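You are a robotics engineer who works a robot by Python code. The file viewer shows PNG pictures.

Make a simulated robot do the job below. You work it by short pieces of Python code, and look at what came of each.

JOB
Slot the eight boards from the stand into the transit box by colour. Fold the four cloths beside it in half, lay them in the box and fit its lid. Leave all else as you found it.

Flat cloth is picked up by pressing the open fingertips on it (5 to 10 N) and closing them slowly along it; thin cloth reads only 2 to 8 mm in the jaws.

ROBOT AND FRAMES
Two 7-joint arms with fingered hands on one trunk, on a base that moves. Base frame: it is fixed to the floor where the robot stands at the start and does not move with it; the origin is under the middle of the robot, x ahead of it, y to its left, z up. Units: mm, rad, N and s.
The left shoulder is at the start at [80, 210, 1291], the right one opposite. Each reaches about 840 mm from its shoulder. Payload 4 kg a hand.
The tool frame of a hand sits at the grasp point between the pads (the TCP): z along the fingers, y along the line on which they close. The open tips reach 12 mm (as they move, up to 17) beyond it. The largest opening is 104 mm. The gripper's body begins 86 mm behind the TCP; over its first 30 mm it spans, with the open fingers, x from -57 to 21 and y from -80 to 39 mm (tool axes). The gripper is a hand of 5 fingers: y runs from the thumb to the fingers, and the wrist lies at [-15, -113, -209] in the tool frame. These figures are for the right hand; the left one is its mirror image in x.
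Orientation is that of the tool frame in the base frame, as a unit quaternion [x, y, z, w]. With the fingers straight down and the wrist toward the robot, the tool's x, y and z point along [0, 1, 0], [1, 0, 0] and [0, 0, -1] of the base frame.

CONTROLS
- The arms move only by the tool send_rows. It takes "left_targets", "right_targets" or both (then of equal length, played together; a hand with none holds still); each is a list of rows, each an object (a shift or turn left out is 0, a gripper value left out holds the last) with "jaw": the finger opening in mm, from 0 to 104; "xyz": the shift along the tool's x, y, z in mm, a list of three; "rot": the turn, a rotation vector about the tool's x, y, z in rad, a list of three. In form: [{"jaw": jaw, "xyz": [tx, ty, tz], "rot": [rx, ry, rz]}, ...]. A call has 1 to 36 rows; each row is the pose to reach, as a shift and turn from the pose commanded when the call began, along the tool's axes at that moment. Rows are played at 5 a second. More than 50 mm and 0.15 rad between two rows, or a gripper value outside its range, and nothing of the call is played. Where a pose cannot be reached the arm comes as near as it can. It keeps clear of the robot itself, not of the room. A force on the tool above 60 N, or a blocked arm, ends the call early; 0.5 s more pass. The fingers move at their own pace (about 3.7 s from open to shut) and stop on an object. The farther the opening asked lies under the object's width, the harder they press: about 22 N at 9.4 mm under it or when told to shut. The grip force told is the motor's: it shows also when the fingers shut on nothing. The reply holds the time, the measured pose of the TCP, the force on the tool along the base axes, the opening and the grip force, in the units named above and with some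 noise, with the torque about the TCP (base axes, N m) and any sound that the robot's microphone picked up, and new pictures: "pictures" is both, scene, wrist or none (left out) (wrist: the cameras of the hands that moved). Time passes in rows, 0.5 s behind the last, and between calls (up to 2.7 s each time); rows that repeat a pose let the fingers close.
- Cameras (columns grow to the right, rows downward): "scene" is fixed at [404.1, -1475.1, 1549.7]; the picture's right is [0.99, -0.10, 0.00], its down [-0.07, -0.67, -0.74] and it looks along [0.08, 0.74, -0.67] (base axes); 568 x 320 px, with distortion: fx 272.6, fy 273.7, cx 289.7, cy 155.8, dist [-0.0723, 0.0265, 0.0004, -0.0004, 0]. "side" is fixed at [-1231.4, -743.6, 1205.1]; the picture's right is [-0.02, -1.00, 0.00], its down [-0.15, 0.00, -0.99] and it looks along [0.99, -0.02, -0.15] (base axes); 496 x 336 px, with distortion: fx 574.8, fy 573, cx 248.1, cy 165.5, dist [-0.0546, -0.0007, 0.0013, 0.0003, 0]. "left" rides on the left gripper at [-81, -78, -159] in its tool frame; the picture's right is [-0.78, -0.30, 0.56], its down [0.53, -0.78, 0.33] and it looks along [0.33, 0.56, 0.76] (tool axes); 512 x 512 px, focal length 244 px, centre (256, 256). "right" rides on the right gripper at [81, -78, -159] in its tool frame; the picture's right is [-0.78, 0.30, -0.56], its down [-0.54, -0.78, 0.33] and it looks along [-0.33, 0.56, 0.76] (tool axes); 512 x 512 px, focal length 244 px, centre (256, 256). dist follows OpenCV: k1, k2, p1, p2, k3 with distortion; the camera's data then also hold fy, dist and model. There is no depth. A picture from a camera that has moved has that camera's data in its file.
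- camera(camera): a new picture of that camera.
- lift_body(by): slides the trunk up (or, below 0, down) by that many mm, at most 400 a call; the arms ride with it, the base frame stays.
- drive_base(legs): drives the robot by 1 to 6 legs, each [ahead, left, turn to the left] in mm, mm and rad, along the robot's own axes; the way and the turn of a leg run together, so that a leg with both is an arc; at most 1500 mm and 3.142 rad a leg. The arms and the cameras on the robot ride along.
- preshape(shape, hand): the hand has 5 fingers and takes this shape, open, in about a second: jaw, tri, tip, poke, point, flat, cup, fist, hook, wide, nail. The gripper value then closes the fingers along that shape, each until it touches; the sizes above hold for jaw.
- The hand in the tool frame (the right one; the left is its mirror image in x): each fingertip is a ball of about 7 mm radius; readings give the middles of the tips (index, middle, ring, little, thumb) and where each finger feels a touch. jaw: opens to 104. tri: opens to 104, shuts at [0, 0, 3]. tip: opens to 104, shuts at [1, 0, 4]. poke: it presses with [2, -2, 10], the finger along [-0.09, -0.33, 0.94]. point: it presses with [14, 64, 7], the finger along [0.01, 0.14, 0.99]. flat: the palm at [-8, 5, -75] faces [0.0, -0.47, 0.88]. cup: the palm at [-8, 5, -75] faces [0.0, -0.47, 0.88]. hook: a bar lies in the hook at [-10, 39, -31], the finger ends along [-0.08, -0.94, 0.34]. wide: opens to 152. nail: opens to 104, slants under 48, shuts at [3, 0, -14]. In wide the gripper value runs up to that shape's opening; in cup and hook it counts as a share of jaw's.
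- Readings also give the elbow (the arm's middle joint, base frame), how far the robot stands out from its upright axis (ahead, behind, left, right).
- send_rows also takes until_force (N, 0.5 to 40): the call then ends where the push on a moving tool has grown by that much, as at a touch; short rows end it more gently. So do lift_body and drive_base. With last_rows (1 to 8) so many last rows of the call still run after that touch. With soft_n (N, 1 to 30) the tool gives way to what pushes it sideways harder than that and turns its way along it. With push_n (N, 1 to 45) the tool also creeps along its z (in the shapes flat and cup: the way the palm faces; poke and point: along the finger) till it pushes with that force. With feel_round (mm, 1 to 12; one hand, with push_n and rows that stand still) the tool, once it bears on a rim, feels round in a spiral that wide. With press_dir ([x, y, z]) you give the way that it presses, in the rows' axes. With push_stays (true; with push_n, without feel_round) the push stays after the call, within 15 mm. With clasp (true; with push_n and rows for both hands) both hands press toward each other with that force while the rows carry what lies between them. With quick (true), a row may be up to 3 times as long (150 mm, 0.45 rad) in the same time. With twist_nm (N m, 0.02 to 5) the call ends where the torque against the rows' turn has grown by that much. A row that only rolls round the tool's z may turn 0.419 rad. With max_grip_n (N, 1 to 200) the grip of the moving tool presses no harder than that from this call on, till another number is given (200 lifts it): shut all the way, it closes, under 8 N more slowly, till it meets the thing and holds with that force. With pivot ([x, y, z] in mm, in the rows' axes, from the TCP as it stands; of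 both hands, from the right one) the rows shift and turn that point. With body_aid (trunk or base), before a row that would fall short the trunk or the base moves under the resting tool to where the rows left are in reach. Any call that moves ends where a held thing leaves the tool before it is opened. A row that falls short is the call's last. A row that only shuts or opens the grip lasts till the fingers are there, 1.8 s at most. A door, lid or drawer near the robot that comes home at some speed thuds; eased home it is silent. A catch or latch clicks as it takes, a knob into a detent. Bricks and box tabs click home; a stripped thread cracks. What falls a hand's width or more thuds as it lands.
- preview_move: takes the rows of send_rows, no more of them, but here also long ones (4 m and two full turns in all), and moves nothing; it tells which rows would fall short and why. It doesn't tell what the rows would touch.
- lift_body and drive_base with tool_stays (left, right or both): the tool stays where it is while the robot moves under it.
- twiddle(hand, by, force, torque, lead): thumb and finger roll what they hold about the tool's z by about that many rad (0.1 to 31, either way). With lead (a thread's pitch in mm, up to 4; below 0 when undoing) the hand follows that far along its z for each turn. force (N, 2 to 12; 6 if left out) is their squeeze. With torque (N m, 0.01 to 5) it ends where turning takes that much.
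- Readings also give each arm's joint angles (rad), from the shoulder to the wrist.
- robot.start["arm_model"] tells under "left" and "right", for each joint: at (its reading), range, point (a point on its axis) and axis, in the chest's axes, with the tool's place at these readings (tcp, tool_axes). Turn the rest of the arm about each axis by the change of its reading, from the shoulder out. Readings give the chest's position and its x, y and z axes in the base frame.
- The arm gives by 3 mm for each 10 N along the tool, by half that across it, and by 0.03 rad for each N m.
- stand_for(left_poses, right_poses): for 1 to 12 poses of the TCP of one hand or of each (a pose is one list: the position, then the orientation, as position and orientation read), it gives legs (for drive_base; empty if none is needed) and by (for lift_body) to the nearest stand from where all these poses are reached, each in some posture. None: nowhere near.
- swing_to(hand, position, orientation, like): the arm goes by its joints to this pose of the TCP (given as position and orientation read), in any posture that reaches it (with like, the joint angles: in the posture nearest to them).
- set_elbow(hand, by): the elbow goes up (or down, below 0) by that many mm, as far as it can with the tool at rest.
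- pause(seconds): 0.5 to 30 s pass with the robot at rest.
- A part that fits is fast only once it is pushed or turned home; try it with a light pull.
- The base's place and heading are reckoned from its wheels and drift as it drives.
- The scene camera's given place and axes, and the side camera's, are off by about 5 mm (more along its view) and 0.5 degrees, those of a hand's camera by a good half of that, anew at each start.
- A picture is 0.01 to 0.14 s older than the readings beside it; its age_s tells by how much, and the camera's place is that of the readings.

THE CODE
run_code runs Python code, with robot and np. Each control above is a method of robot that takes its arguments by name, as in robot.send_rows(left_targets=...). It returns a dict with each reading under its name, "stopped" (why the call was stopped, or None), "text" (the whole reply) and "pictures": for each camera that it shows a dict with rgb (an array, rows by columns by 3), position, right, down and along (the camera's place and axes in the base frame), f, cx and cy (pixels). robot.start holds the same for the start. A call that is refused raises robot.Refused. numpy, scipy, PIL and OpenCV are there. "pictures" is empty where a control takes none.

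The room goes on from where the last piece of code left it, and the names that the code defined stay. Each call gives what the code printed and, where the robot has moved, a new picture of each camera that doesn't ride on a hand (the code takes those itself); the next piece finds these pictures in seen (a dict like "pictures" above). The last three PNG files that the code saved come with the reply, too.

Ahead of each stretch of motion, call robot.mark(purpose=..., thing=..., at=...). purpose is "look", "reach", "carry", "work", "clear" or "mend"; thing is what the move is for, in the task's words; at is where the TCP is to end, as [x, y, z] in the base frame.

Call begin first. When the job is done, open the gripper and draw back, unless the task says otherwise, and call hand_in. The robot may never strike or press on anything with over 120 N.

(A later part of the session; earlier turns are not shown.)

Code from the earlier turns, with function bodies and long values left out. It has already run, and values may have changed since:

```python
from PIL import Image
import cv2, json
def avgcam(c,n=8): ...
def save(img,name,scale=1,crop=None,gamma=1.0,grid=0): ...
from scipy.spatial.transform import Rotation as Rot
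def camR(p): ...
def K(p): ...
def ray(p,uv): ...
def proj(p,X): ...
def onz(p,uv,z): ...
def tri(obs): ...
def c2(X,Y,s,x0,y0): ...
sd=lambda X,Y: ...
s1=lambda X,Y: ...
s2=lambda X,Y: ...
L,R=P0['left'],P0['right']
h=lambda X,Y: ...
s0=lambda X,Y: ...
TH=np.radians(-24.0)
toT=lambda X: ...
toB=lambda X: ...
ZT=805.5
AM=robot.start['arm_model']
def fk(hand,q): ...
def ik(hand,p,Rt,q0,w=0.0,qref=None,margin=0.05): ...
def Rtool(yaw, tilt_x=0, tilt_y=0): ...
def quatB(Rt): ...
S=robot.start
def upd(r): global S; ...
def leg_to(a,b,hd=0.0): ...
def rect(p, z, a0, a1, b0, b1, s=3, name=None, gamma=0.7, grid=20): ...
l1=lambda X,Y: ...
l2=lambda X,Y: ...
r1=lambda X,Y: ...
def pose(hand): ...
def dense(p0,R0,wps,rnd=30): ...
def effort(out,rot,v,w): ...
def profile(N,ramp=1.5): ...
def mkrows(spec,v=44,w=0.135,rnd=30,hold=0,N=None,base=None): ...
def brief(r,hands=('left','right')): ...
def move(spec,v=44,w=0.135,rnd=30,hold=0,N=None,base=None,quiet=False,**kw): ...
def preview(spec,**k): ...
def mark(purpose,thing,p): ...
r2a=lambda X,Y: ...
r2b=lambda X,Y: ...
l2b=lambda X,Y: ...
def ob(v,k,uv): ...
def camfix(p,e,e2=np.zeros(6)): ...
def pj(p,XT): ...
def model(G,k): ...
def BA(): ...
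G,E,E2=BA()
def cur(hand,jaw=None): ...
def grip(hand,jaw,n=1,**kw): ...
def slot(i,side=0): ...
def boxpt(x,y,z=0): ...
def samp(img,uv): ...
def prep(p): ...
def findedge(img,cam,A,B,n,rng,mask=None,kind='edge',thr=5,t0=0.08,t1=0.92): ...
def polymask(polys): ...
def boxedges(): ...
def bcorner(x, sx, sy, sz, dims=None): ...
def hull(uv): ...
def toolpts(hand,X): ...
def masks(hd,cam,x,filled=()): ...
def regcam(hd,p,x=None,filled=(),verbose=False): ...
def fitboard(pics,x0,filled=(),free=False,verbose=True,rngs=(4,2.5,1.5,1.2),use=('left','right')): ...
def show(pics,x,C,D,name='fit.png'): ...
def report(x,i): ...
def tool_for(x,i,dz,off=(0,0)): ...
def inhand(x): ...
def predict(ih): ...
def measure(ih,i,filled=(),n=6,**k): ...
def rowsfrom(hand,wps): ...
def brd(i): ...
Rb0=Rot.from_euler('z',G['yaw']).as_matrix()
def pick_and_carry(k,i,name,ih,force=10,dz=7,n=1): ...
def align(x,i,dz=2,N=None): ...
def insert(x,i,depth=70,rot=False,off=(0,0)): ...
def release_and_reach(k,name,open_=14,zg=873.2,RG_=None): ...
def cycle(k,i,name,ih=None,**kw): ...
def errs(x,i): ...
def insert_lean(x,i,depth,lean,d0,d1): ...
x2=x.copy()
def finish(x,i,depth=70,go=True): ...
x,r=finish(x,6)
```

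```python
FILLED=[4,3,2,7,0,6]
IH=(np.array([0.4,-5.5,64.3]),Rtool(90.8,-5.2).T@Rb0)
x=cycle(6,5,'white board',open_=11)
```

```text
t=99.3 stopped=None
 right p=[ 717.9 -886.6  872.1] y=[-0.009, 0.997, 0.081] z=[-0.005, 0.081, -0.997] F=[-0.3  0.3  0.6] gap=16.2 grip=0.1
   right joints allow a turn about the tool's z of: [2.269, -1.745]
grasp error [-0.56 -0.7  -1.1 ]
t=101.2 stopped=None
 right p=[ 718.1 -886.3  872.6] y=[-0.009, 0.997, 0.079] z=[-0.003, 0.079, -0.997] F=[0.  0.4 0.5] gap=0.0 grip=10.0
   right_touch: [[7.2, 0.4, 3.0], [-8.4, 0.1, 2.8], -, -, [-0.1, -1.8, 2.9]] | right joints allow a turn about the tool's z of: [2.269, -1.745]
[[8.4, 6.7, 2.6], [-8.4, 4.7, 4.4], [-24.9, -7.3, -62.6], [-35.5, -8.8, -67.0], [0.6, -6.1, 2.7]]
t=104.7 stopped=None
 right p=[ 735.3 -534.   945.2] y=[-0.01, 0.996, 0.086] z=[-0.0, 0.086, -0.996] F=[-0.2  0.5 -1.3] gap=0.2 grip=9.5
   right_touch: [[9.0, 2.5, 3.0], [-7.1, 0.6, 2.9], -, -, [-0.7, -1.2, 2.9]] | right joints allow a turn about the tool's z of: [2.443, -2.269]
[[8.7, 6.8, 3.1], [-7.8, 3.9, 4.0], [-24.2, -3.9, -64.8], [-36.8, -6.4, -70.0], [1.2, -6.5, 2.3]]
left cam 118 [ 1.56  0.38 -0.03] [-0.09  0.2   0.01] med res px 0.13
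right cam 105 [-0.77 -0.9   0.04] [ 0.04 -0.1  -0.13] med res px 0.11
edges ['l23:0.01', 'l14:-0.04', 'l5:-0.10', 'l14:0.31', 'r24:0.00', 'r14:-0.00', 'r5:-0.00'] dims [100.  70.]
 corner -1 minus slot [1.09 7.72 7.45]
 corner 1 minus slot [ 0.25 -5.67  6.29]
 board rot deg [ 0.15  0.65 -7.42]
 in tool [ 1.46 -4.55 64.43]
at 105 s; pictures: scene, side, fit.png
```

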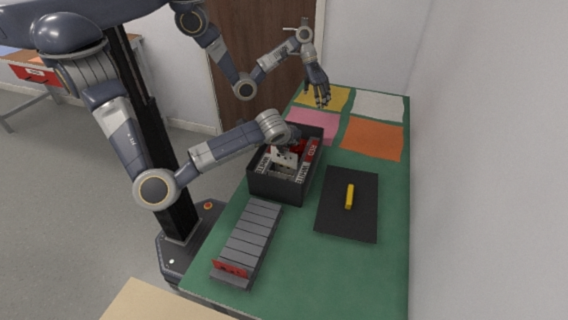

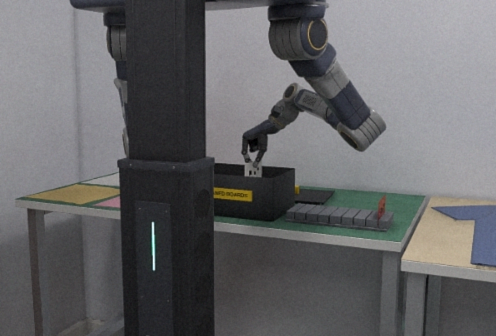

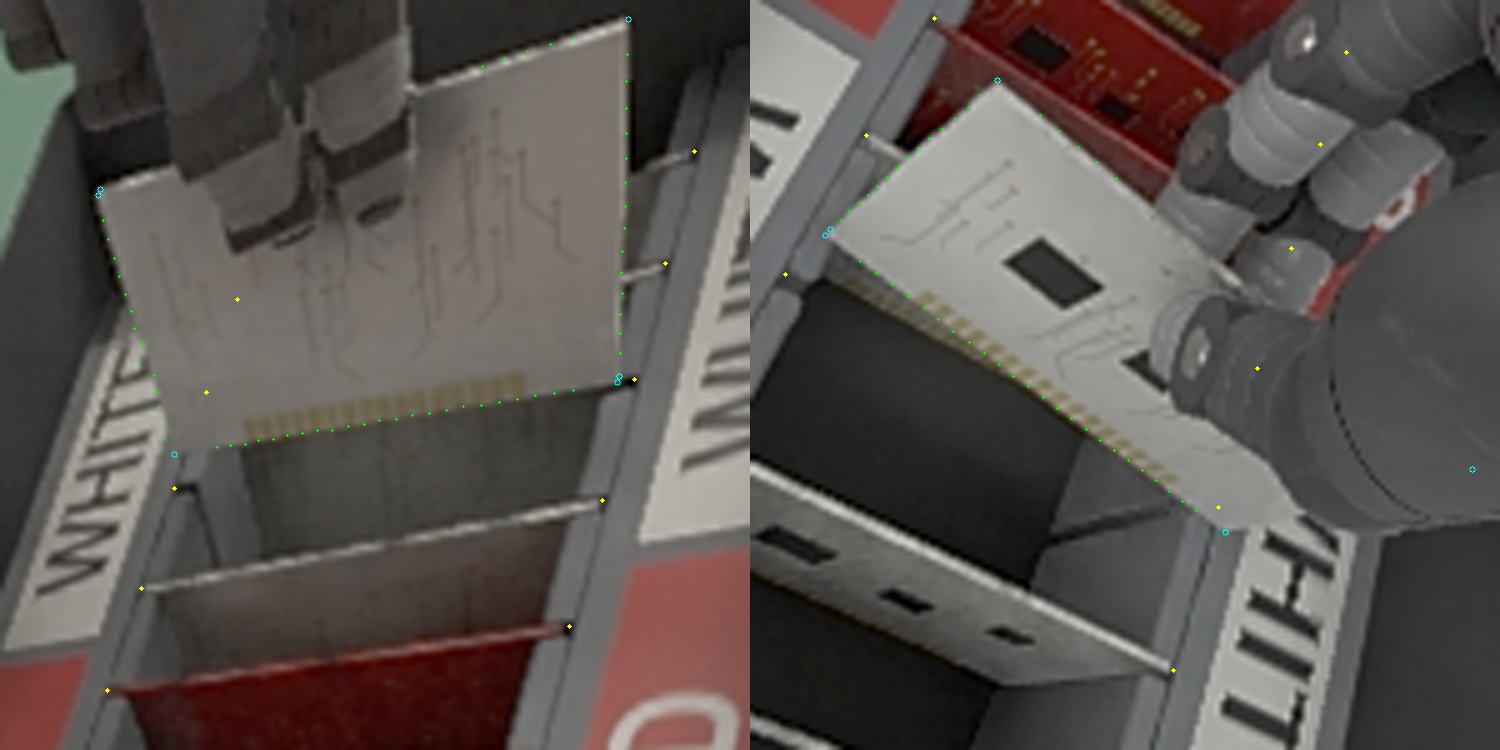

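```python
x,r=finish(x,5,depth=69)
```

```text
t=106.8 stopped=None
 right p=[ 733.8 -535.3  940.3] y=[-0.139, 0.986, 0.088] z=[-0.004, 0.088, -0.996] F=[-0.7  0.5 -0.1] gap=0.2 grip=9.9
   right_touch: [[10.4, 2.3, 3.4], [-8.0, -0.5, 3.5], -, -, [-0.3, -1.4, 3.5]] | right joints allow a turn about the tool's z of: [2.618, -2.094]
 wanted [ 733.97 -534.72  940.35] [-0.144, 0.986, 0.082] [-0.0, 0.083, -0.997] [[8.7, 6.8, 3.1], [-7.8, 3.9, 4.0], [-24.2, -3.9, -64.8], [-36.8, -6.4, -70.0], [1.2, -6.5, 2.3]]
left cam 120 [1.63 0.54 0.04] [-0.11  0.22  0.02] med res px 0.15
right cam 107 [-0.87 -1.02  0.42] [ 0.06 -0.04 -0.14] med res px 0.14
edges ['l24:-0.00', 'l13:-0.10', 'l6:-0.15', 'l13:0.40', 'r24:-0.01', 'r14:0.10', 'r5:0.00'] dims [100.  70.]
 corner -1 minus slot [-0.33 -0.68  1.78]
 corner 1 minus slot [-0.34  0.1   1.83]
 board rot deg [ 0.11 -0.03  0.72]
 in tool [ 1.32 -4.59 64.59]
t=110.5 stopped=None
 right p=[ 733.9 -535.2  868.9] y=[-0.139, 0.986, 0.088] z=[-0.004, 0.088, -0.996] F=[-0.8 -0.6  0.1] gap=0.0 grip=10.5
   right_touch: [[10.6, 1.9, 3.6], [-8.7, -0.6, 2.9], -, -, [-1.1, -1.4, 2.7]] | right joints allow a turn about the tool's z of: [4.014, -1.92]
[[8.7, 6.8, 3.1], [-7.8, 3.9, 4.0], [-24.2, -3.9, -64.8], [-36.8, -6.4, -70.0], [0.1, -6.7, 2.1]]
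predicted bottom dz -69.59565518734246
at 110 s; pictures: scene, side, fit.png, right.png, left.png
```

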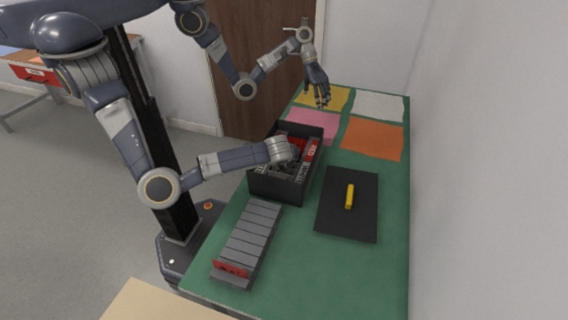

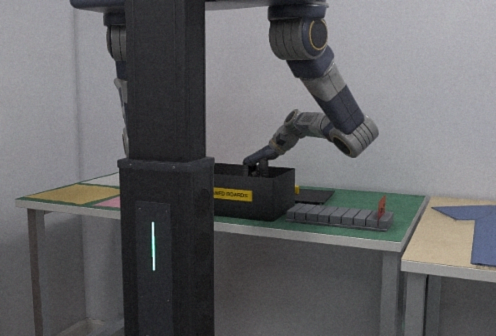

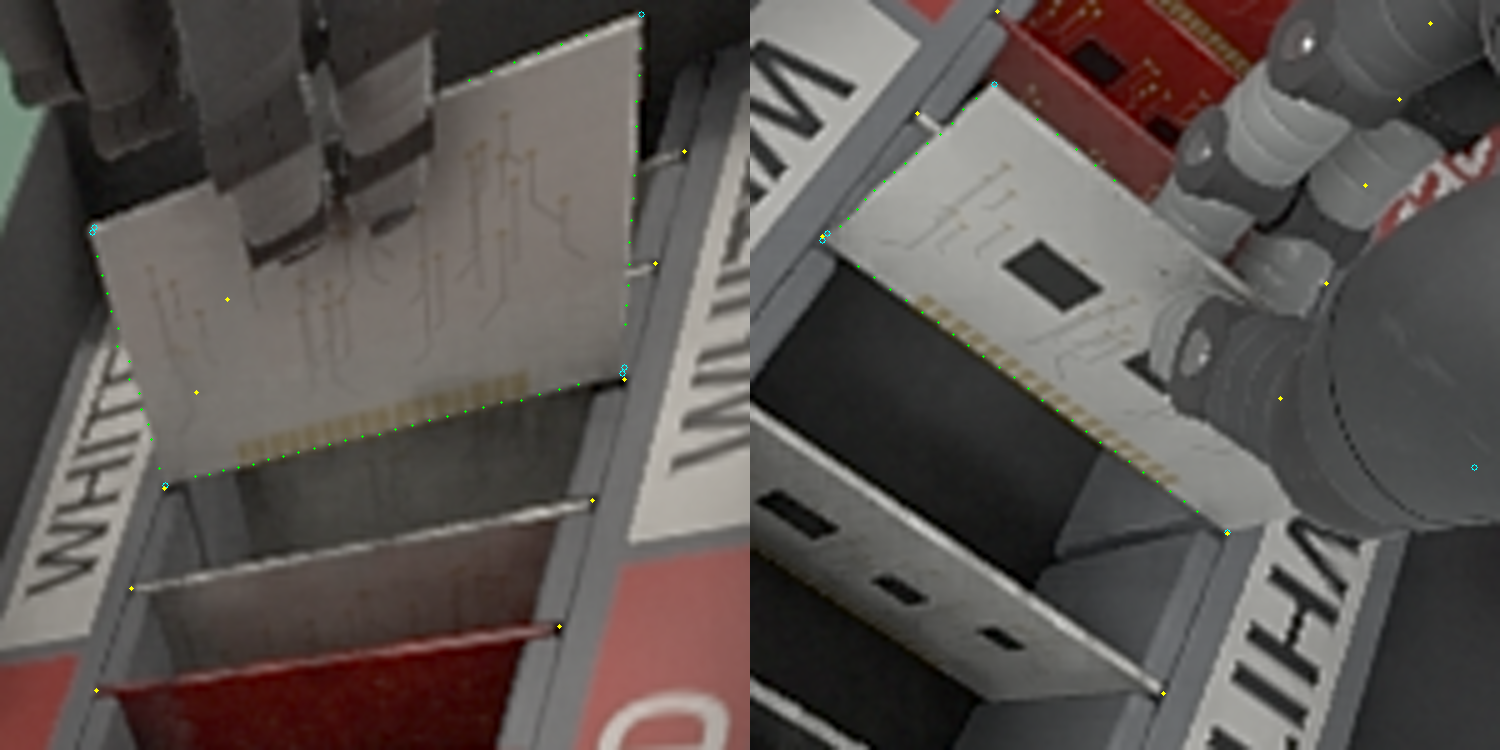

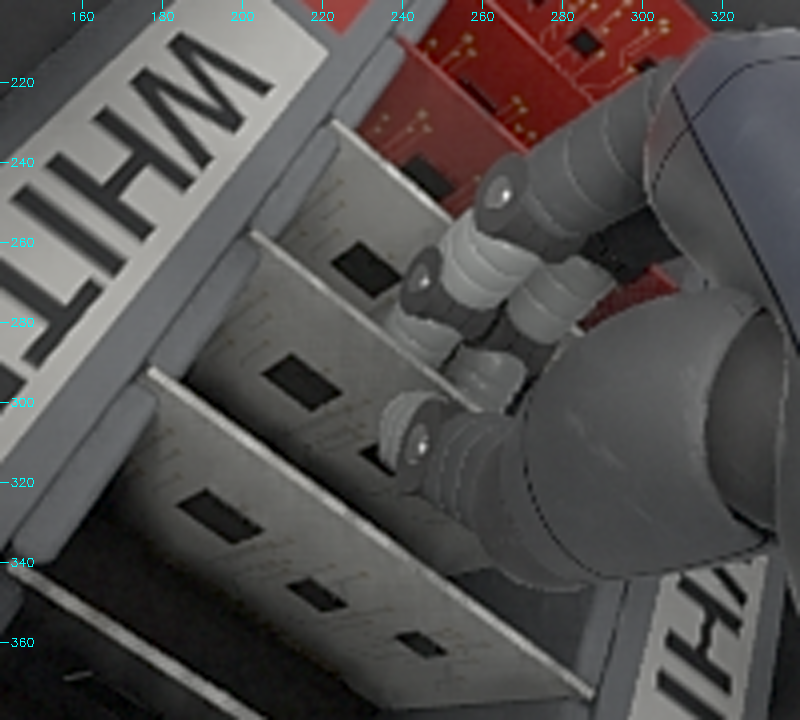

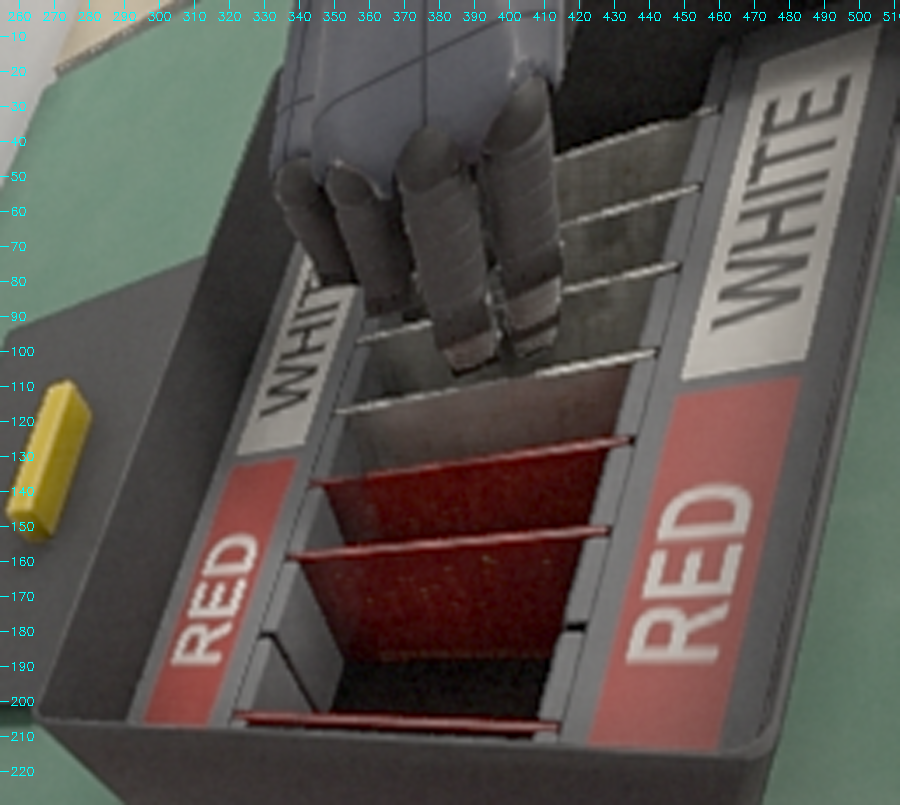

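```python
FILLED=[4,3,2,7,0,6,5]
IH=(np.array([0.6,-5.2,64.3]),Rtool(91.5,-5).T@Rb0)
x=cycle(7,1,'red board',open_=11)
```

```text
t=115.8 stopped=None
 right p=[ 720.9 -918.4  873.7] y=[-0.012, 0.997, 0.078] z=[0.003, 0.078, -0.997] F=[-0.2  0.2  0.2] gap=13.4 grip=0.0
   right joints allow a turn about the tool's z of: [3.491, -1.571]
grasp error [2.2  0.44 0.5 ]
t=117.1 stopped=None
 right p=[ 720.6 -918.1  874.2] y=[-0.01, 0.997, 0.078] z=[0.001, 0.078, -0.997] F=[-0.3  0.3  0.7] gap=0.0 grip=9.9
   right_touch: [[8.8, -1.2, 4.4], [-8.8, -0.9, 2.7], -, -, [0.0, -3.3, 3.5]] | right joints allow a turn about the tool's z of: [3.491, -1.571]
[[9.7, 3.3, 4.0], [-9.2, 4.5, 4.6], [-24.9, -7.2, -59.3], [-36.3, -7.5, -65.3], [-0.4, -7.8, 2.4]]
t=122.0 stopped=None
 right p=[ 732.6 -402.3  944.9] y=[-0.032, 0.996, 0.087] z=[-0.004, 0.087, -0.996] F=[-0.4  1.  -0.8] gap=0.0 grip=10.0
   right_touch: [[7.5, -1.7, 3.5], [-8.2, -1.6, 3.6], -, -, [-0.2, -2.9, 2.9]] | right joints allow a turn about the tool's z of: [2.967, -1.047]
[[8.2, 3.6, 4.1], [-8.2, 4.2, 3.3], [-25.1, -3.8, -66.8], [-36.5, -6.3, -70.1], [-0.4, -7.8, 2.4]]
left cam 83 [ 0.84  0.35 -0.08] [-0.03  0.09  0.02] med res px 0.15
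right cam 91 [ 0.17 -0.99 -0.11] [ 0.02 -0.02 -0.23] med res px 0.20
edges ['l22:0.12', 'l14:0.00', 'l5:-0.07', 'l10:-0.18', 'r24:-0.01', 'r13:-0.01', 'r7:0.09'] dims [100.  70.]
 corner -1 minus slot [-2.91 -4.92  5.42]
 corner 1 minus slot [-3.75  7.45  3.9 ]
 board rot deg [2.57 1.04 7.36]
 in tool [ 3.26 -4.1  66.39]
at 122 s; pictures: scene, side, fit.png
```

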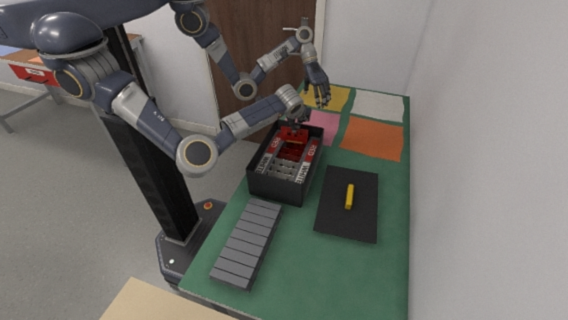

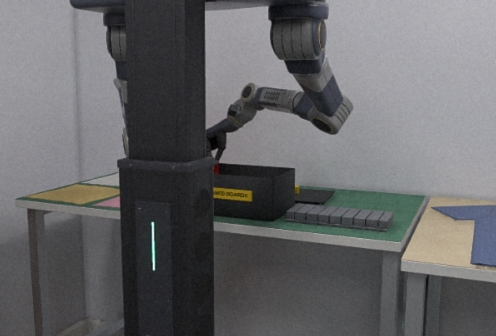

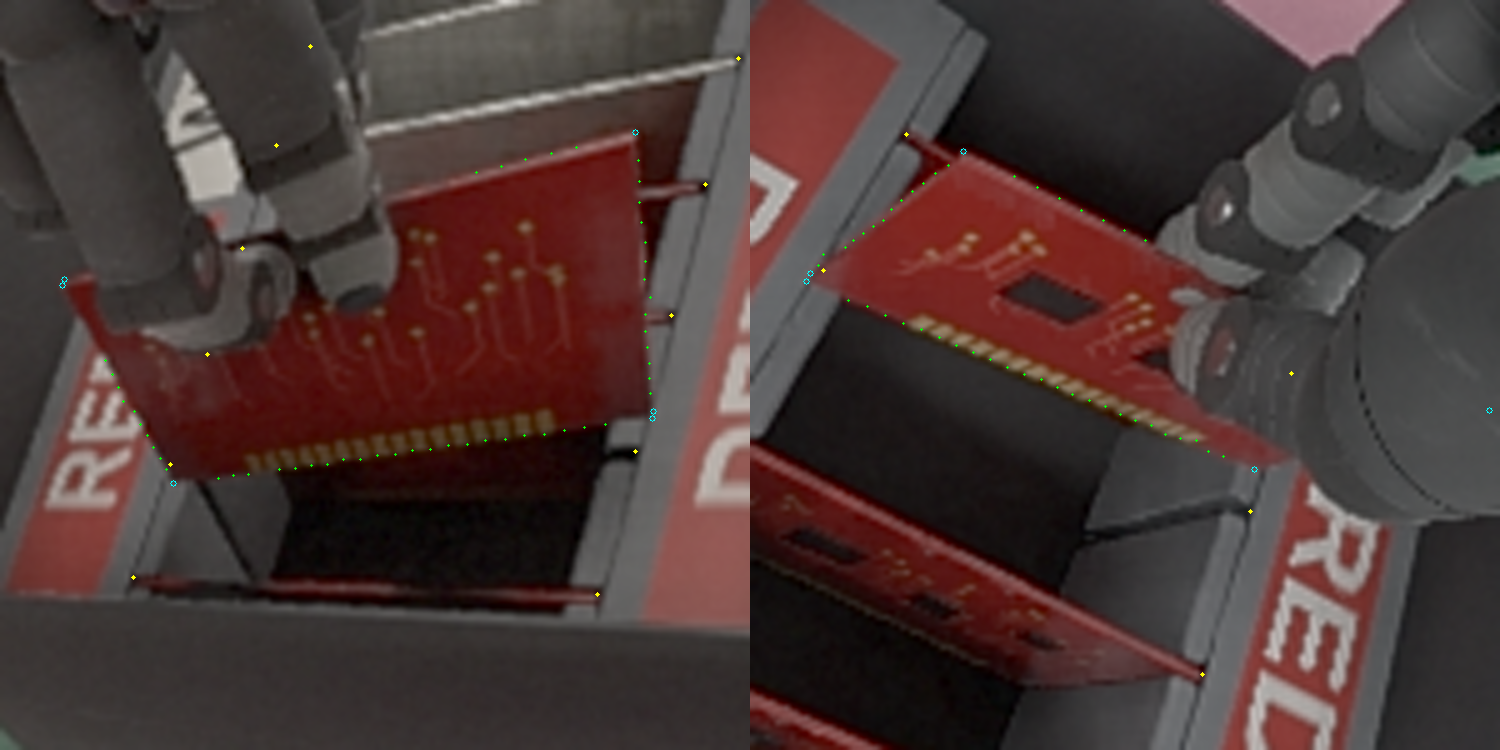

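```python
x,r=finish(x,1,depth=69)
```

```text
t=123.5 stopped=None
 right p=[ 735.5 -401.5  941.5] y=[0.098, 0.994, 0.042] z=[0.024, 0.04, -0.999] F=[-0.8  0.3  0.1] gap=0.0 grip=9.7
   right_touch: [[8.0, -1.5, 3.3], [-8.6, -1.2, 3.1], -, -, [0.0, -3.8, 3.8]] | right joints allow a turn about the tool's z of: [2.793, -1.222]
 wanted [ 734.65 -400.94  942.3 ] [0.09, 0.995, 0.043] [0.023, 0.041, -0.999] [[8.2, 3.6, 4.1], [-8.3, 3.7, 3.8], [-25.1, -3.8, -66.8], [-36.5, -6.3, -70.1], [-0.4, -7.8, 2.4]]
left cam 79 [0.71 0.2  0.22] [-0.02  0.03  0.02] med res px 0.09
right cam 93 [-0.09 -1.06 -0.01] [ 0.05 -0.01 -0.16] med res px 0.19
edges ['l22:-0.04', 'l14:0.15', 'l4:0.04', 'l6:-0.12', 'r24:0.05', 'r14:0.02', 'r7:0.01'] dims [100.  70.]
 corner -1 minus slot [ 2.33  3.   -0.08]
 corner 1 minus slot [ 2.1  -3.46  2.91]
 board rot deg [ 0.04 -1.71 -3.43]
 in tool [ 1.96 -3.62 66.22]
t=124.2 stopped=None
 right p=[ 734.6 -400.1  942. ] y=[0.027, 0.999, 0.042] z=[-0.011, 0.043, -0.999] F=[-0.3 -0.7 -0.9] gap=0.0 grip=10.4
   right_touch: [[8.2, -1.4, 4.1], [-9.3, -0.9, 2.5], -, -, [-0.3, -3.4, 2.9]] | right joints allow a turn about the tool's z of: [2.793, -1.047]
 wanted [ 735.19 -401.07  941.64] [0.035, 0.999, 0.04] [-0.009, 0.04, -0.999] [[8.2, 3.6, 4.1], [-8.3, 3.7, 3.8], [-25.1, -3.8, -66.8], [-36.5, -6.3, -70.1], [-0.4, -7.8, 2.4]]
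left cam 79 [0.7  0.34 0.31] [-0.01  0.03  0.03] med res px 0.11
right cam 96 [-0.07 -1.05 -0.18] [-0.   -0.01 -0.18] med res px 0.18
edges ['l21:-0.01', 'l14:-0.00', 'l5:-0.10', 'l7:-0.20', 'r24:0.00', 'r14:0.00', 'r7:0.02'] dims [100.  70.]
 corner -1 minus slot [-0.43  1.25  1.82]
 corner 1 minus slot [-0.44  1.7   2.27]
 board rot deg [ 0.25 -0.25  0.53]
 in tool [ 1.67 -3.25 66.15]
not aligned
at 124 s; pictures: scene, side, fit.png
```

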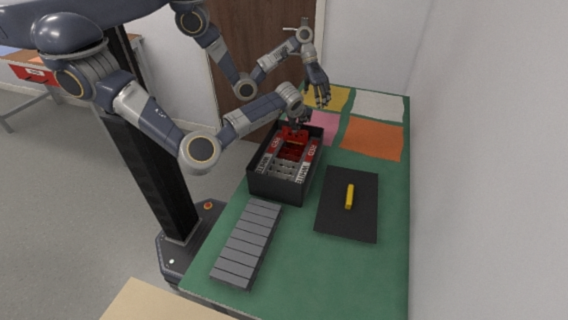

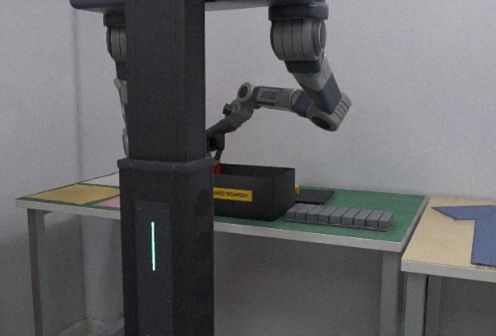

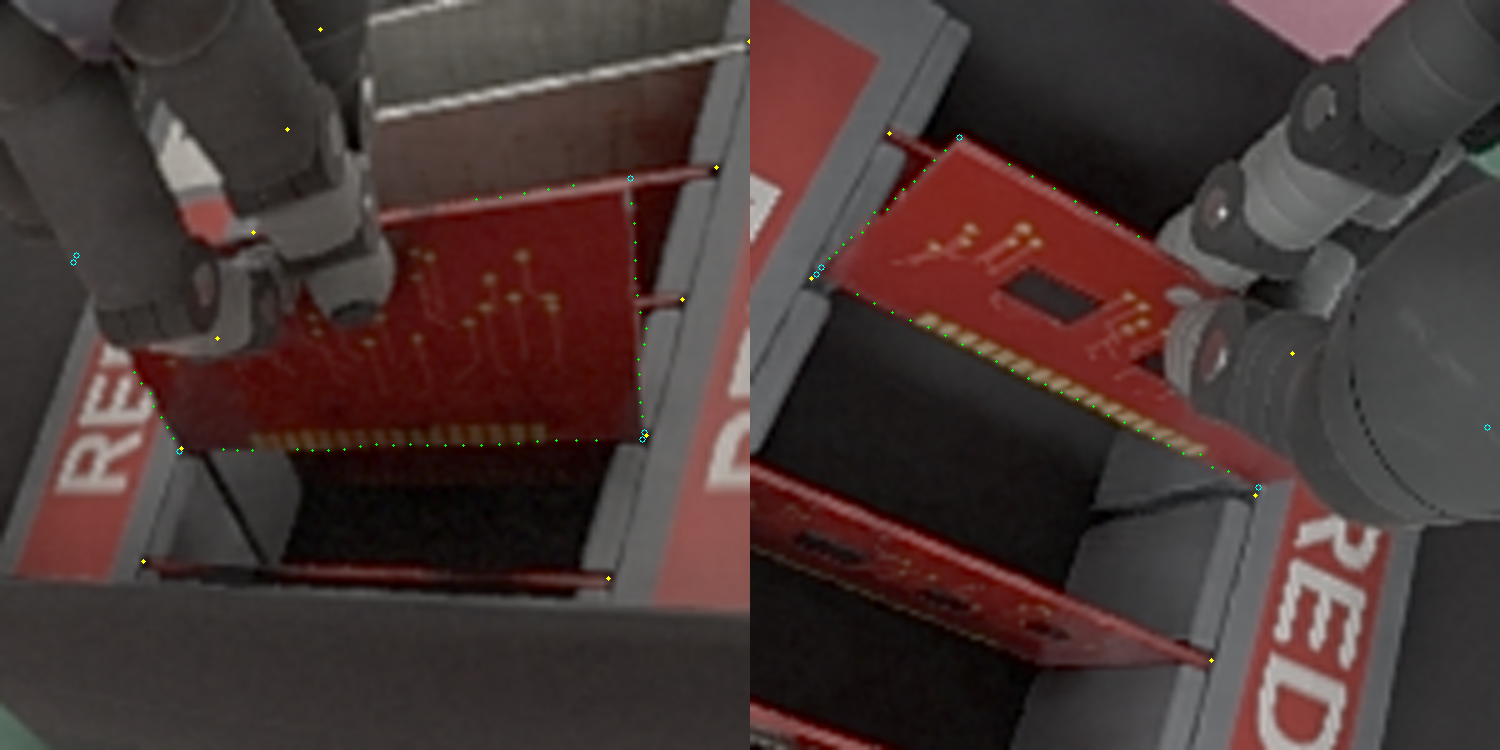

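```python
e,yw,db,da=errs(x,1); x2=x.copy(); x2[:2]-=0.2*e.mean(0)[:2]
r=insert(x2,1,69)
```

```text
t=127.7 stopped=None
 right p=[ 735.2 -402.3  870.6] y=[0.031, 0.999, 0.038] z=[-0.012, 0.038, -0.999] F=[0.2 0.5 0.3] gap=0.0 grip=10.1
   right_touch: [[9.0, -1.5, 4.8], [-8.8, -0.1, 3.4], -, -, [-0.2, -1.8, 3.2]] | right joints allow a turn about the tool's z of: [2.618, -0.873]
[[9.0, 3.7, 4.4], [-8.3, 3.7, 3.8], [-25.1, -3.8, -66.8], [-36.5, -6.3, -70.1], [-0.4, -7.8, 2.4]]
predicted bottom dz -69.34923519466554
at 128 s; pictures: scene, side, right.png, left.png
```

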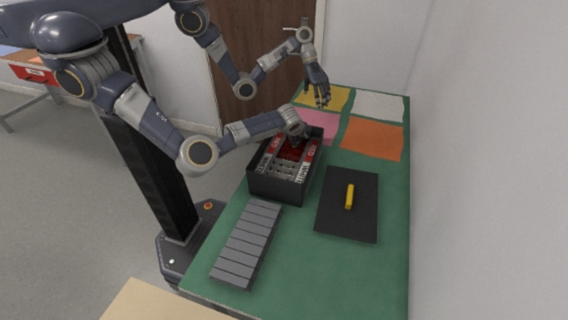

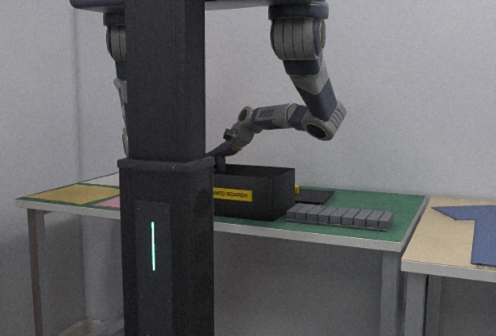

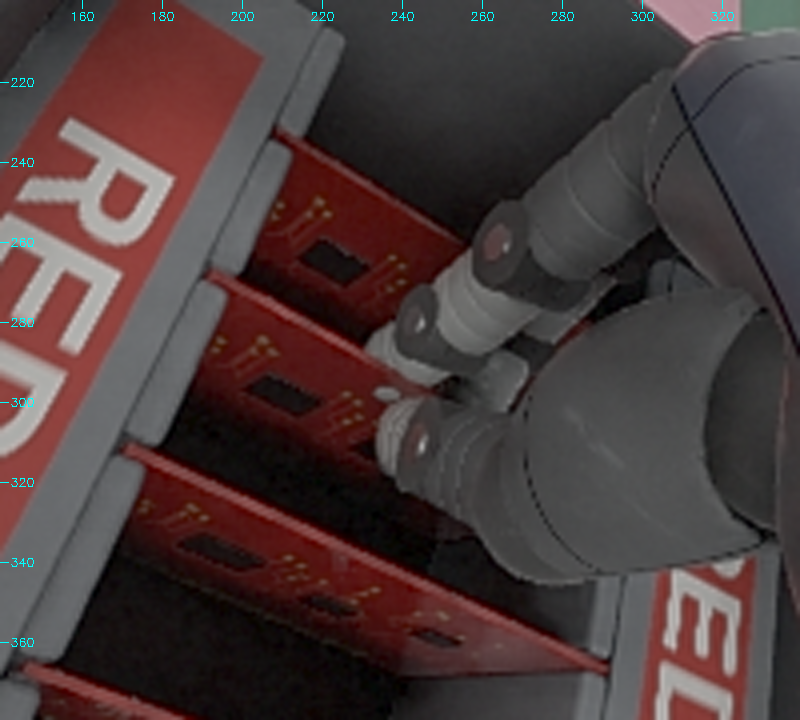

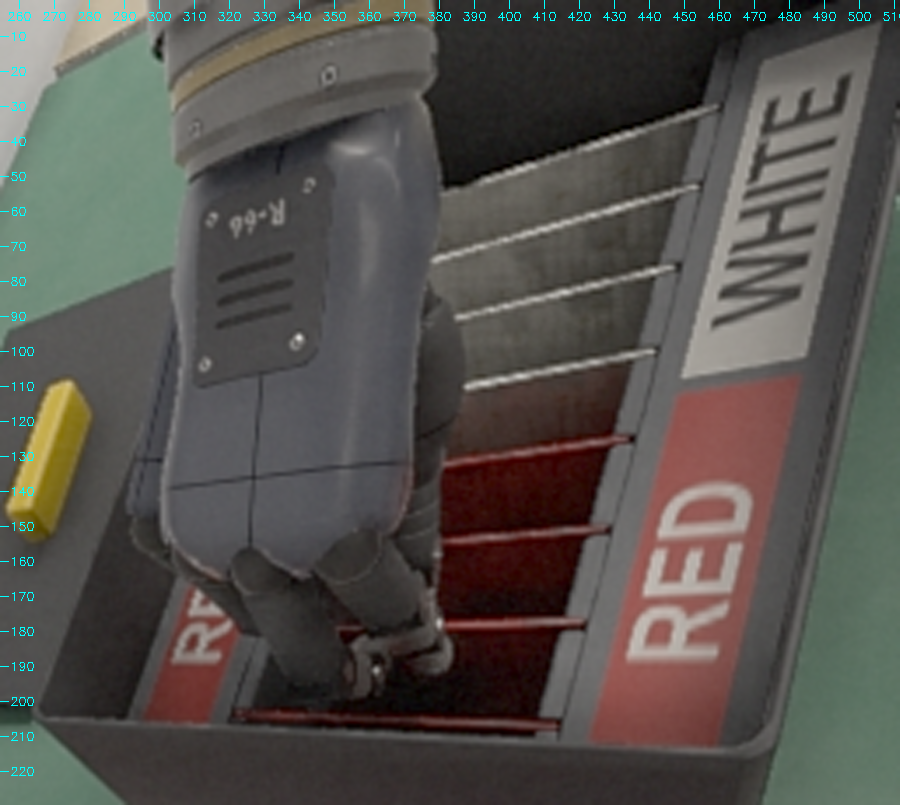

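```python
L8=avgcam('left',6)
rect(camfix(L8,E['left']),804,580,1180,-340,260,1.7,'left.png',0.7,50)
rect(R,ZT+1,580,1180,-340,260,1.7,'right.png',0.7,50)
for half,yaw in [(105,0),(105,8),(100,10),(100,15),(95,15),(92,20)]:
    spec={'left':[((740,-400,1050),None),((700,-580+half,1050),Rtool(-yaw,-10))],'right':[((735,-402,1000),None),((720,-640,1050),Rtool(50)),((700,-580-half,1050),Rtool(yaw,-10))]}
    spec['left'].insert(0,((752,-228,1050),None)); spec['left'].insert(0,((752,-228,1000),None))
    rows=mkrows(spec)
    t=robot.preview_move(**rows)['text']
    print(half,yaw,len(rows['left_targets']),[l[:330] for l in t.split('\n') if 'fingertips' not in l])
```

```text
105 0 17 ['every row is in reach']
105 8 16 ['every row is in reach']
100 10 15 ['every row is in reach']
100 15 15 ['every row is in reach']
95 15 15 ['every row is in reach']
92 20 14 ['every row is in reach']
at 128 s; pictures: scene, side, left.png, right.png
```

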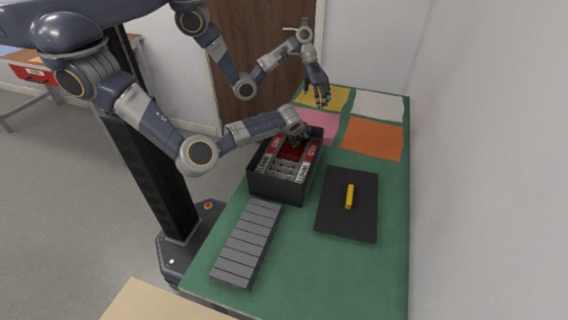

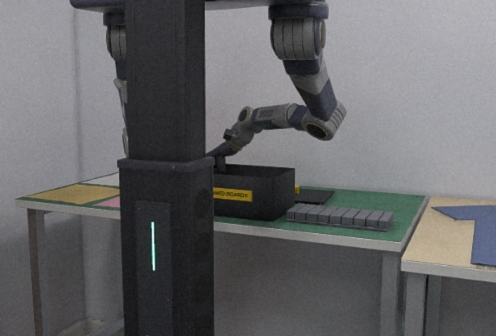

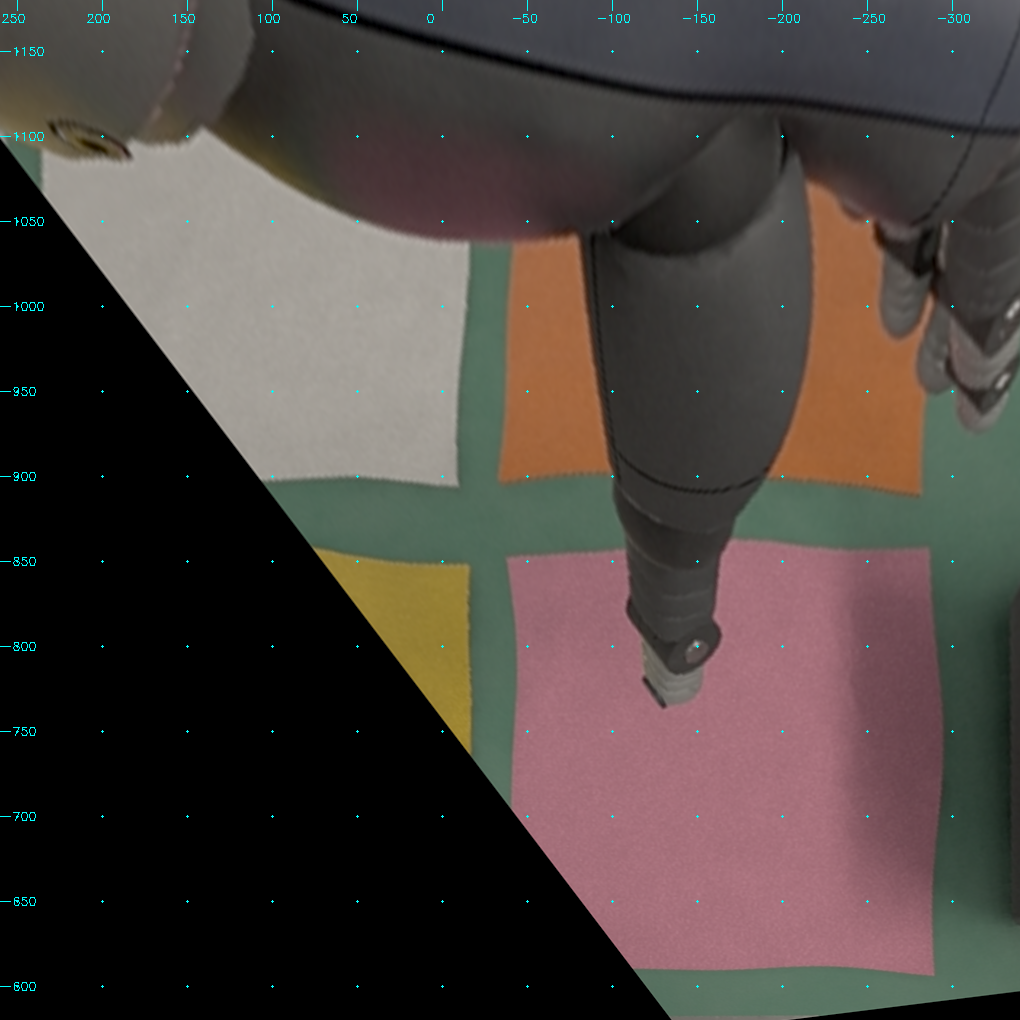

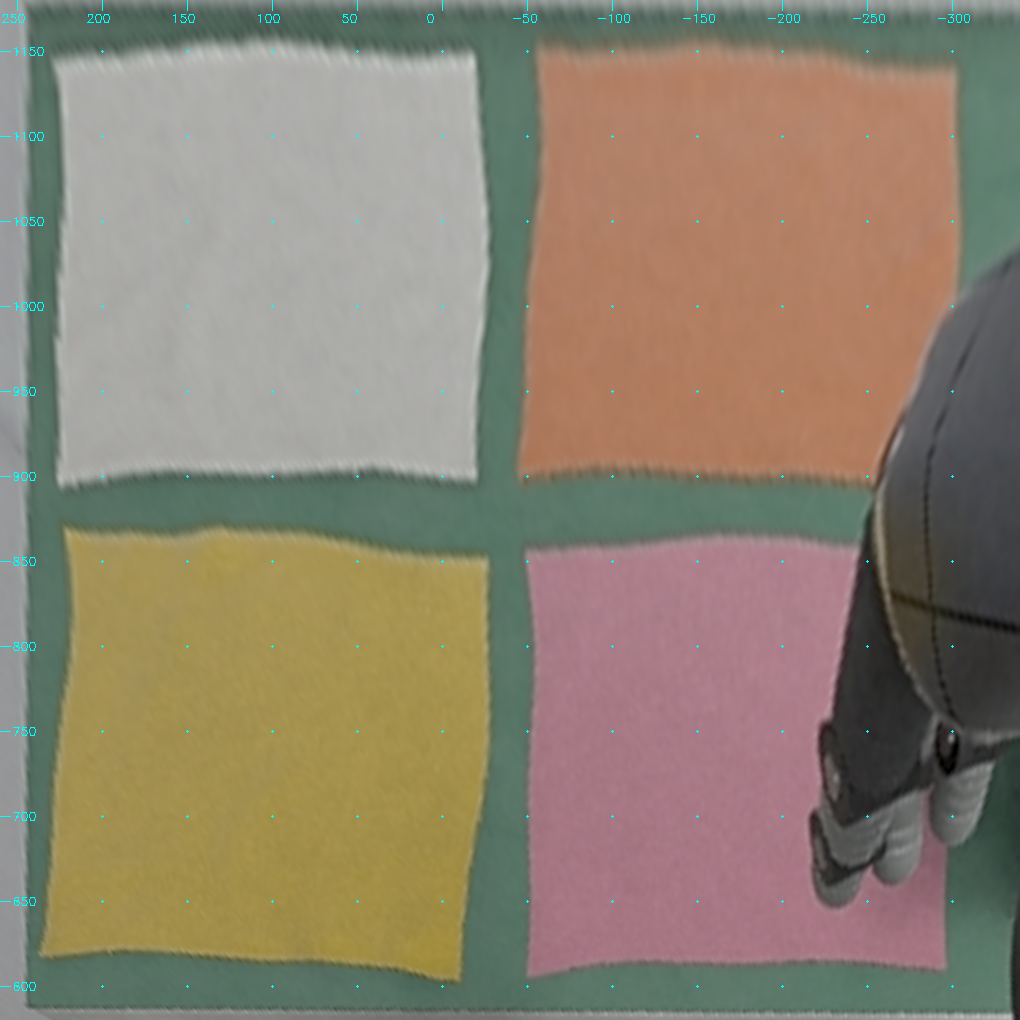

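```python
for half,yaw in [(100,0),(95,0),(90,0),(80,0),(60,0),(30,0),(90,8),(80,8)]:
    spec={'left':[((752,-228,1000),None),((752,-228,1050),None),((740,-400,1050),None),((700,-580+half,1050),Rtool(-yaw,-10))],'right':[((735,-402,1000),None),((720,-640,1050),Rtool(50)),((700,-580-half,1050),Rtool(yaw,-10))]}
    t=robot.preview_move(**mkrows(spec))['text']
    print(half,yaw,[l[:330] for l in t.split('\n') if 'fingertips' not in l])
def post(base,hd,P,Rt,q,zc=1291):
    Rb=Rot.from_euler('z',base[2],degrees=True).as_matrix()
    q,e=ik(hd,Rb.T@(np.array(P,float)-[base[0],base[1],zc]),Rb.T@Rt,q)
    return q,e,Rb@fk(hd,q)[2][3]+[base[0],base[1],zc]
qs={'left':np.array(S['left_joint angles']),'right':np.array(AM['right']['at'])*0+np.array([0.3,0.4,-0.3,1.6,0.3,-1.7,-0.2])}
for nm,base,c,tilt,zc in [('pink',(250,-167,0),(733,-167,815),0,1291),('pinkup',(250,-167,0),(760,-167,1060),-25,1291),('boxup',(250,-485,0),(800,-485,1060),-25,1291),('box',(250,-485,0),(715,-485,897),-25,1291),
   ('orange',(350,-167,0),(1022,-167,815),0,1291),('orange',(330,-167,0),(1022,-167,815),0,1200),('yel',(260,-20,12),(738,110,815),0,1291),('white',(370,-40,12),(1023,110,815),0,1291),('white',(330,-20,12),(1023,110,815),0,1200)]:
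    for hd,sg in(('left',1),('right',-1)):
        q,e,el=post(base,hd,(c[0],c[1]+sg*102,c[2]),Rtool(-sg*8,tilt),qs[hd],zc); qs[hd]=q
        print(nm,hd,round(e,1),q,el.round())
```

```text
100 0 ['every row is in reach']
95 0 ['every row is in reach']
90 0 ['every row is in reach']
80 0 ['every row is in reach']
60 0 ['every row is in reach']
30 0 ['every row is in reach']
90 8 ['every row is in reach']
80 8 ['every row is in reach']
pink left 0.0 [-0.06  0.09 -0.21  1.53 -0.08 -0.98  0.17] [335.  48. 991.]
pink right 0.0 [ 0.14  0.09 -0.43  1.53 -0.07 -0.98  0.18] [ 337. -386.  991.]
pinkup left 0.0 [-0.07  0.2  -0.22  2.08 -0.12 -1.2   0.15] [367.  45. 993.]
pinkup right 0.0 [ 0.13  0.21 -0.43  2.08 -0.1  -1.2   0.18] [ 370. -390.  994.]
boxup left 0.0 [-0.06  0.31 -0.2   1.94 -0.08 -1.17  0.14] [ 401. -274.  999.]
boxup right 0.0 [ 0.13  0.32 -0.41  1.94 -0.05 -1.17  0.19] [ 405. -712. 1001.]
box left 0.0 [-0.06 -0.24 -0.21  1.85 -0.26 -0.55  0.24] [ 239. -265. 1004.]
box right 0.0 [ 0.11 -0.25 -0.34  1.85 -0.21 -0.54  0.14] [ 235. -690. 1005.]
orange left 0.0 [-0.12  0.76 -0.12  0.63  0.04 -0.74  0.07] [ 619.   24. 1060.]
orange right 0.0 [-0.08  0.76 -0.22  0.63  0.09 -0.74  0.1 ] [ 621. -365. 1061.]
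orange left 0.0 [-0.11  0.85 -0.12  0.78  0.05 -0.98  0.06] [619.  24. 987.]
orange right 0.0 [-0.06  0.85 -0.21  0.78  0.11 -0.98  0.09] [ 621. -366.  989.]
yel left 0.0 [-0.01  0.2  -0.1   1.41  0.19 -0.98 -0.29] [330. 212. 993.]
yel right 0.0 [-0.17  0.11 -0.29  1.51 -0.32 -1.07  0.62] [ 394. -209.  991.]
white left 0.0 [-0.08  0.89 -0.06  0.41  0.28 -0.68 -0.38] [ 620.  213. 1086.]
white right 0.0 [-0.15  0.67 -0.23  0.77 -0.15 -0.85  0.5 ] [ 653. -172. 1045.]
white left 0.0 [-0.12  1.06 -0.08  0.41  0.23 -0.84 -0.27] [ 613.  227. 1036.]
white right 0.0 [-0.08  0.81 -0.2   0.86 -0.07 -1.04  0.35] [ 645. -153.  979.]
at 128 s; pictures: scene, side
```

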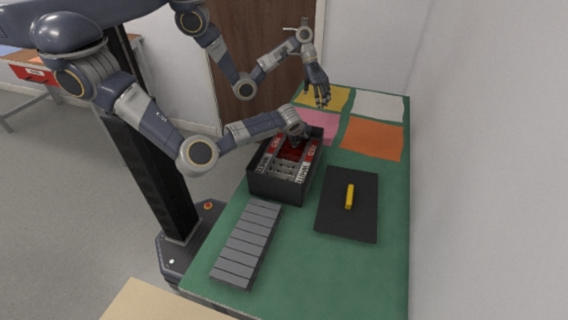

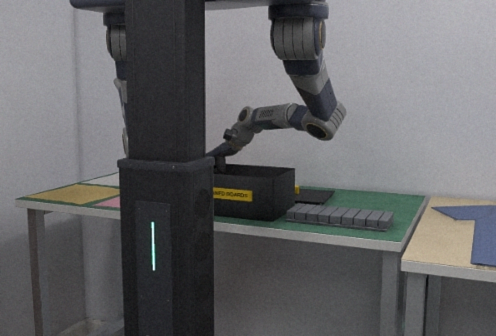

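```python
SDx=avgcam('side',10); SCx=avgcam('scene',10)
def overlay(p,hand,name,s=10,half=35,off=(2,-6,2)):
    pts_=toB(toolpts(hand,[[81,-78,-159],[101,-78,-159],[121,-78,-159],[81,-98,-159],[81,-78,-179],[0,0,0],[-15,-113,-209]])+off)
    uv=proj(p,pts_); c=uv[0]; x0,y0=max(0,int(c[0]-half)),max(0,int(c[1]-half))
    a=255*(p['rgb'][y0:y0+2*half,x0:x0+2*half]/255)**0.7
    a=np.clip(cv2.resize(a.astype(np.float32),None,fx=s,fy=s,interpolation=cv2.INTER_CUBIC),0,255).astype(np.uint8).copy()
    for u,col in zip(uv,[(255,255,0),(255,0,0),(255,0,0),(0,255,0),(0,0,255),(255,255,255),(255,0,255)]): cv2.circle(a,(int((u[0]-x0)*s),int((u[1]-y0)*s)),3,col,-1)
    Image.fromarray(a).save(name)
overlay(SDx,'right','a.png'); overlay(SCx,'right','b.png'); overlay(SCx,'left','c.png')
```

```text
at 128 s; pictures: a.png, b.png, c.png
```

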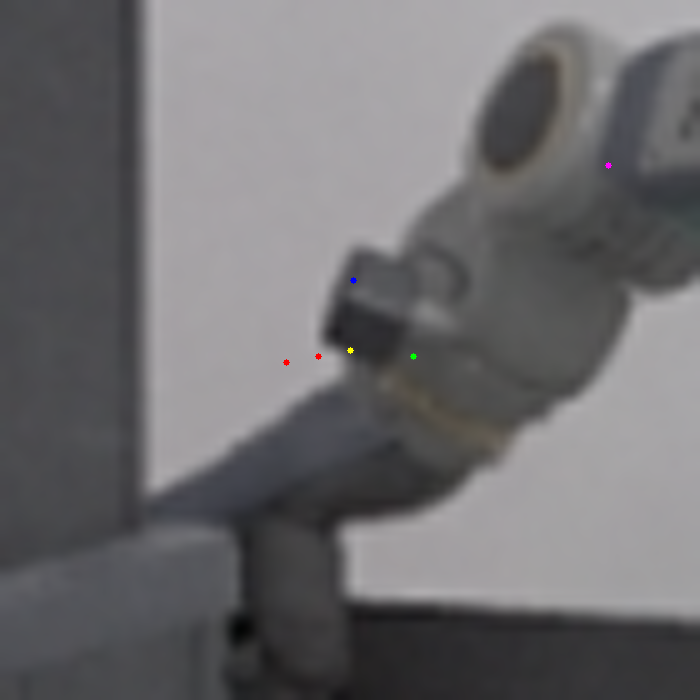

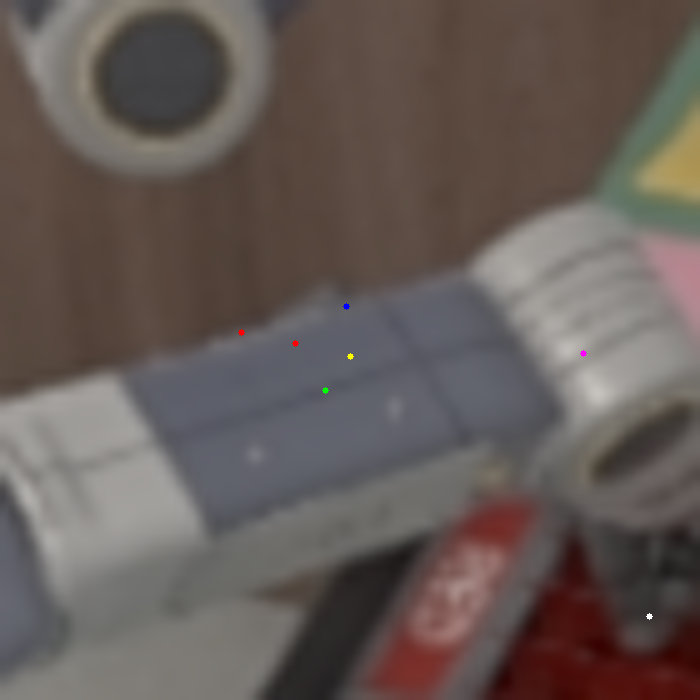

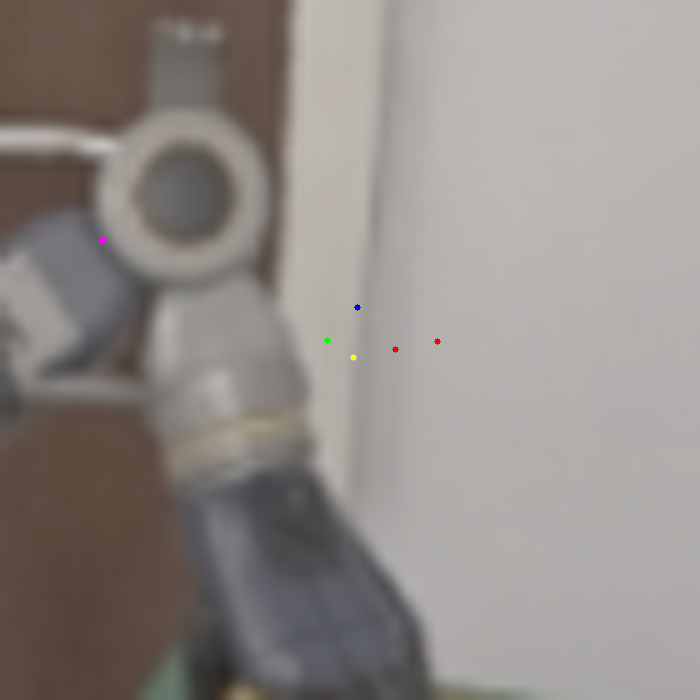

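```python
FILLED=list(range(8))
p,Rm=pose('right')
mark('clear','last board in its slot',(p[0],p[1],975))
r=upd(robot.send_rows(right_targets=[{'jaw':11}]))
mark('reach','pink cloth',(733,-265,975))
r=upd(robot.preshape(shape='tri',hand='left'))
def baseT():
    x_,y_,h_=S['robot x, y, heading']; q=toT([x_,y_,0]); return np.array([q[0],q[1],np.degrees(h_-TH)])
bt=baseT(); print(bt)
def via_base(P,Rt,stand):
    # pose now that becomes (P,Rt) once the base is at stand
    bt=baseT(); dR=Rot.from_euler('z',bt[2]-stand[2],degrees=True).as_matrix()
    return np.r_[bt[:2],0]+dR@(np.array(P,float)-[stand[0],stand[1],0]),dR@Rt
YW=10; HALF=103
stand=(255,-330,0)
pl,Rl=via_base((733,-163+HALF,975),Rtool(-YW),stand); pr,Rr_=via_base((733,-163-HALF,975),Rtool(YW),stand)
p,Rm=pose('right')
spec={'left':[(pl,Rl,50)],'right':[((p[0],p[1],975),Rm,11),(pr,Rr_,50)]}
preview(spec)
r=move(spec,rnd=35)
print(toT(S['left_elbow']),toT(S['right_elbow']))
```

```text
[ 281.57 -580.79    1.02]
every row is in reach
left fingertips at the last pose, as now bent (base frame): [[609.0, -623.0, 972.0], [620.0, -608.0, 971.0], [574.0, -559.0, 1027.0], [578.0, -548.0, 1032.0], [517.0, -551.0, 973.0]]
right fingertips at the last pose, as now bent (base frame): [[500.0, -765.0, 970.0], [496.0, -783.0, 970.0], [474.0, -794.0, 1030.0], [470.0, -806.0, 1036.0], [473.0, -769.0, 971.0]]
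t=133.6 stopped=None
 left p=[ 754.9 -302.6  974.6] y=[0.987, -0.161, -0.006] z=[-0.006, 0.002, -1.0] F=[ 1.5  0.4 -0.4] gap=49.1 grip=0.0
 right p=[ 758.  -507.8  974.9] y=[0.982, 0.187, 0.001] z=[0.001, 0.002, -1.0] F=[ 0.2  1.8 -1. ] gap=48.3 grip=0.2
   left joints allow a turn about the tool's z of: [3.316, -2.618] | right joints allow a turn about the tool's z of: [0.873, -2.967]
[ 425.36 -357.94  998.  ] [ 587.11 -824.48 1091.  ]
at 134 s; pictures: scene, side
```

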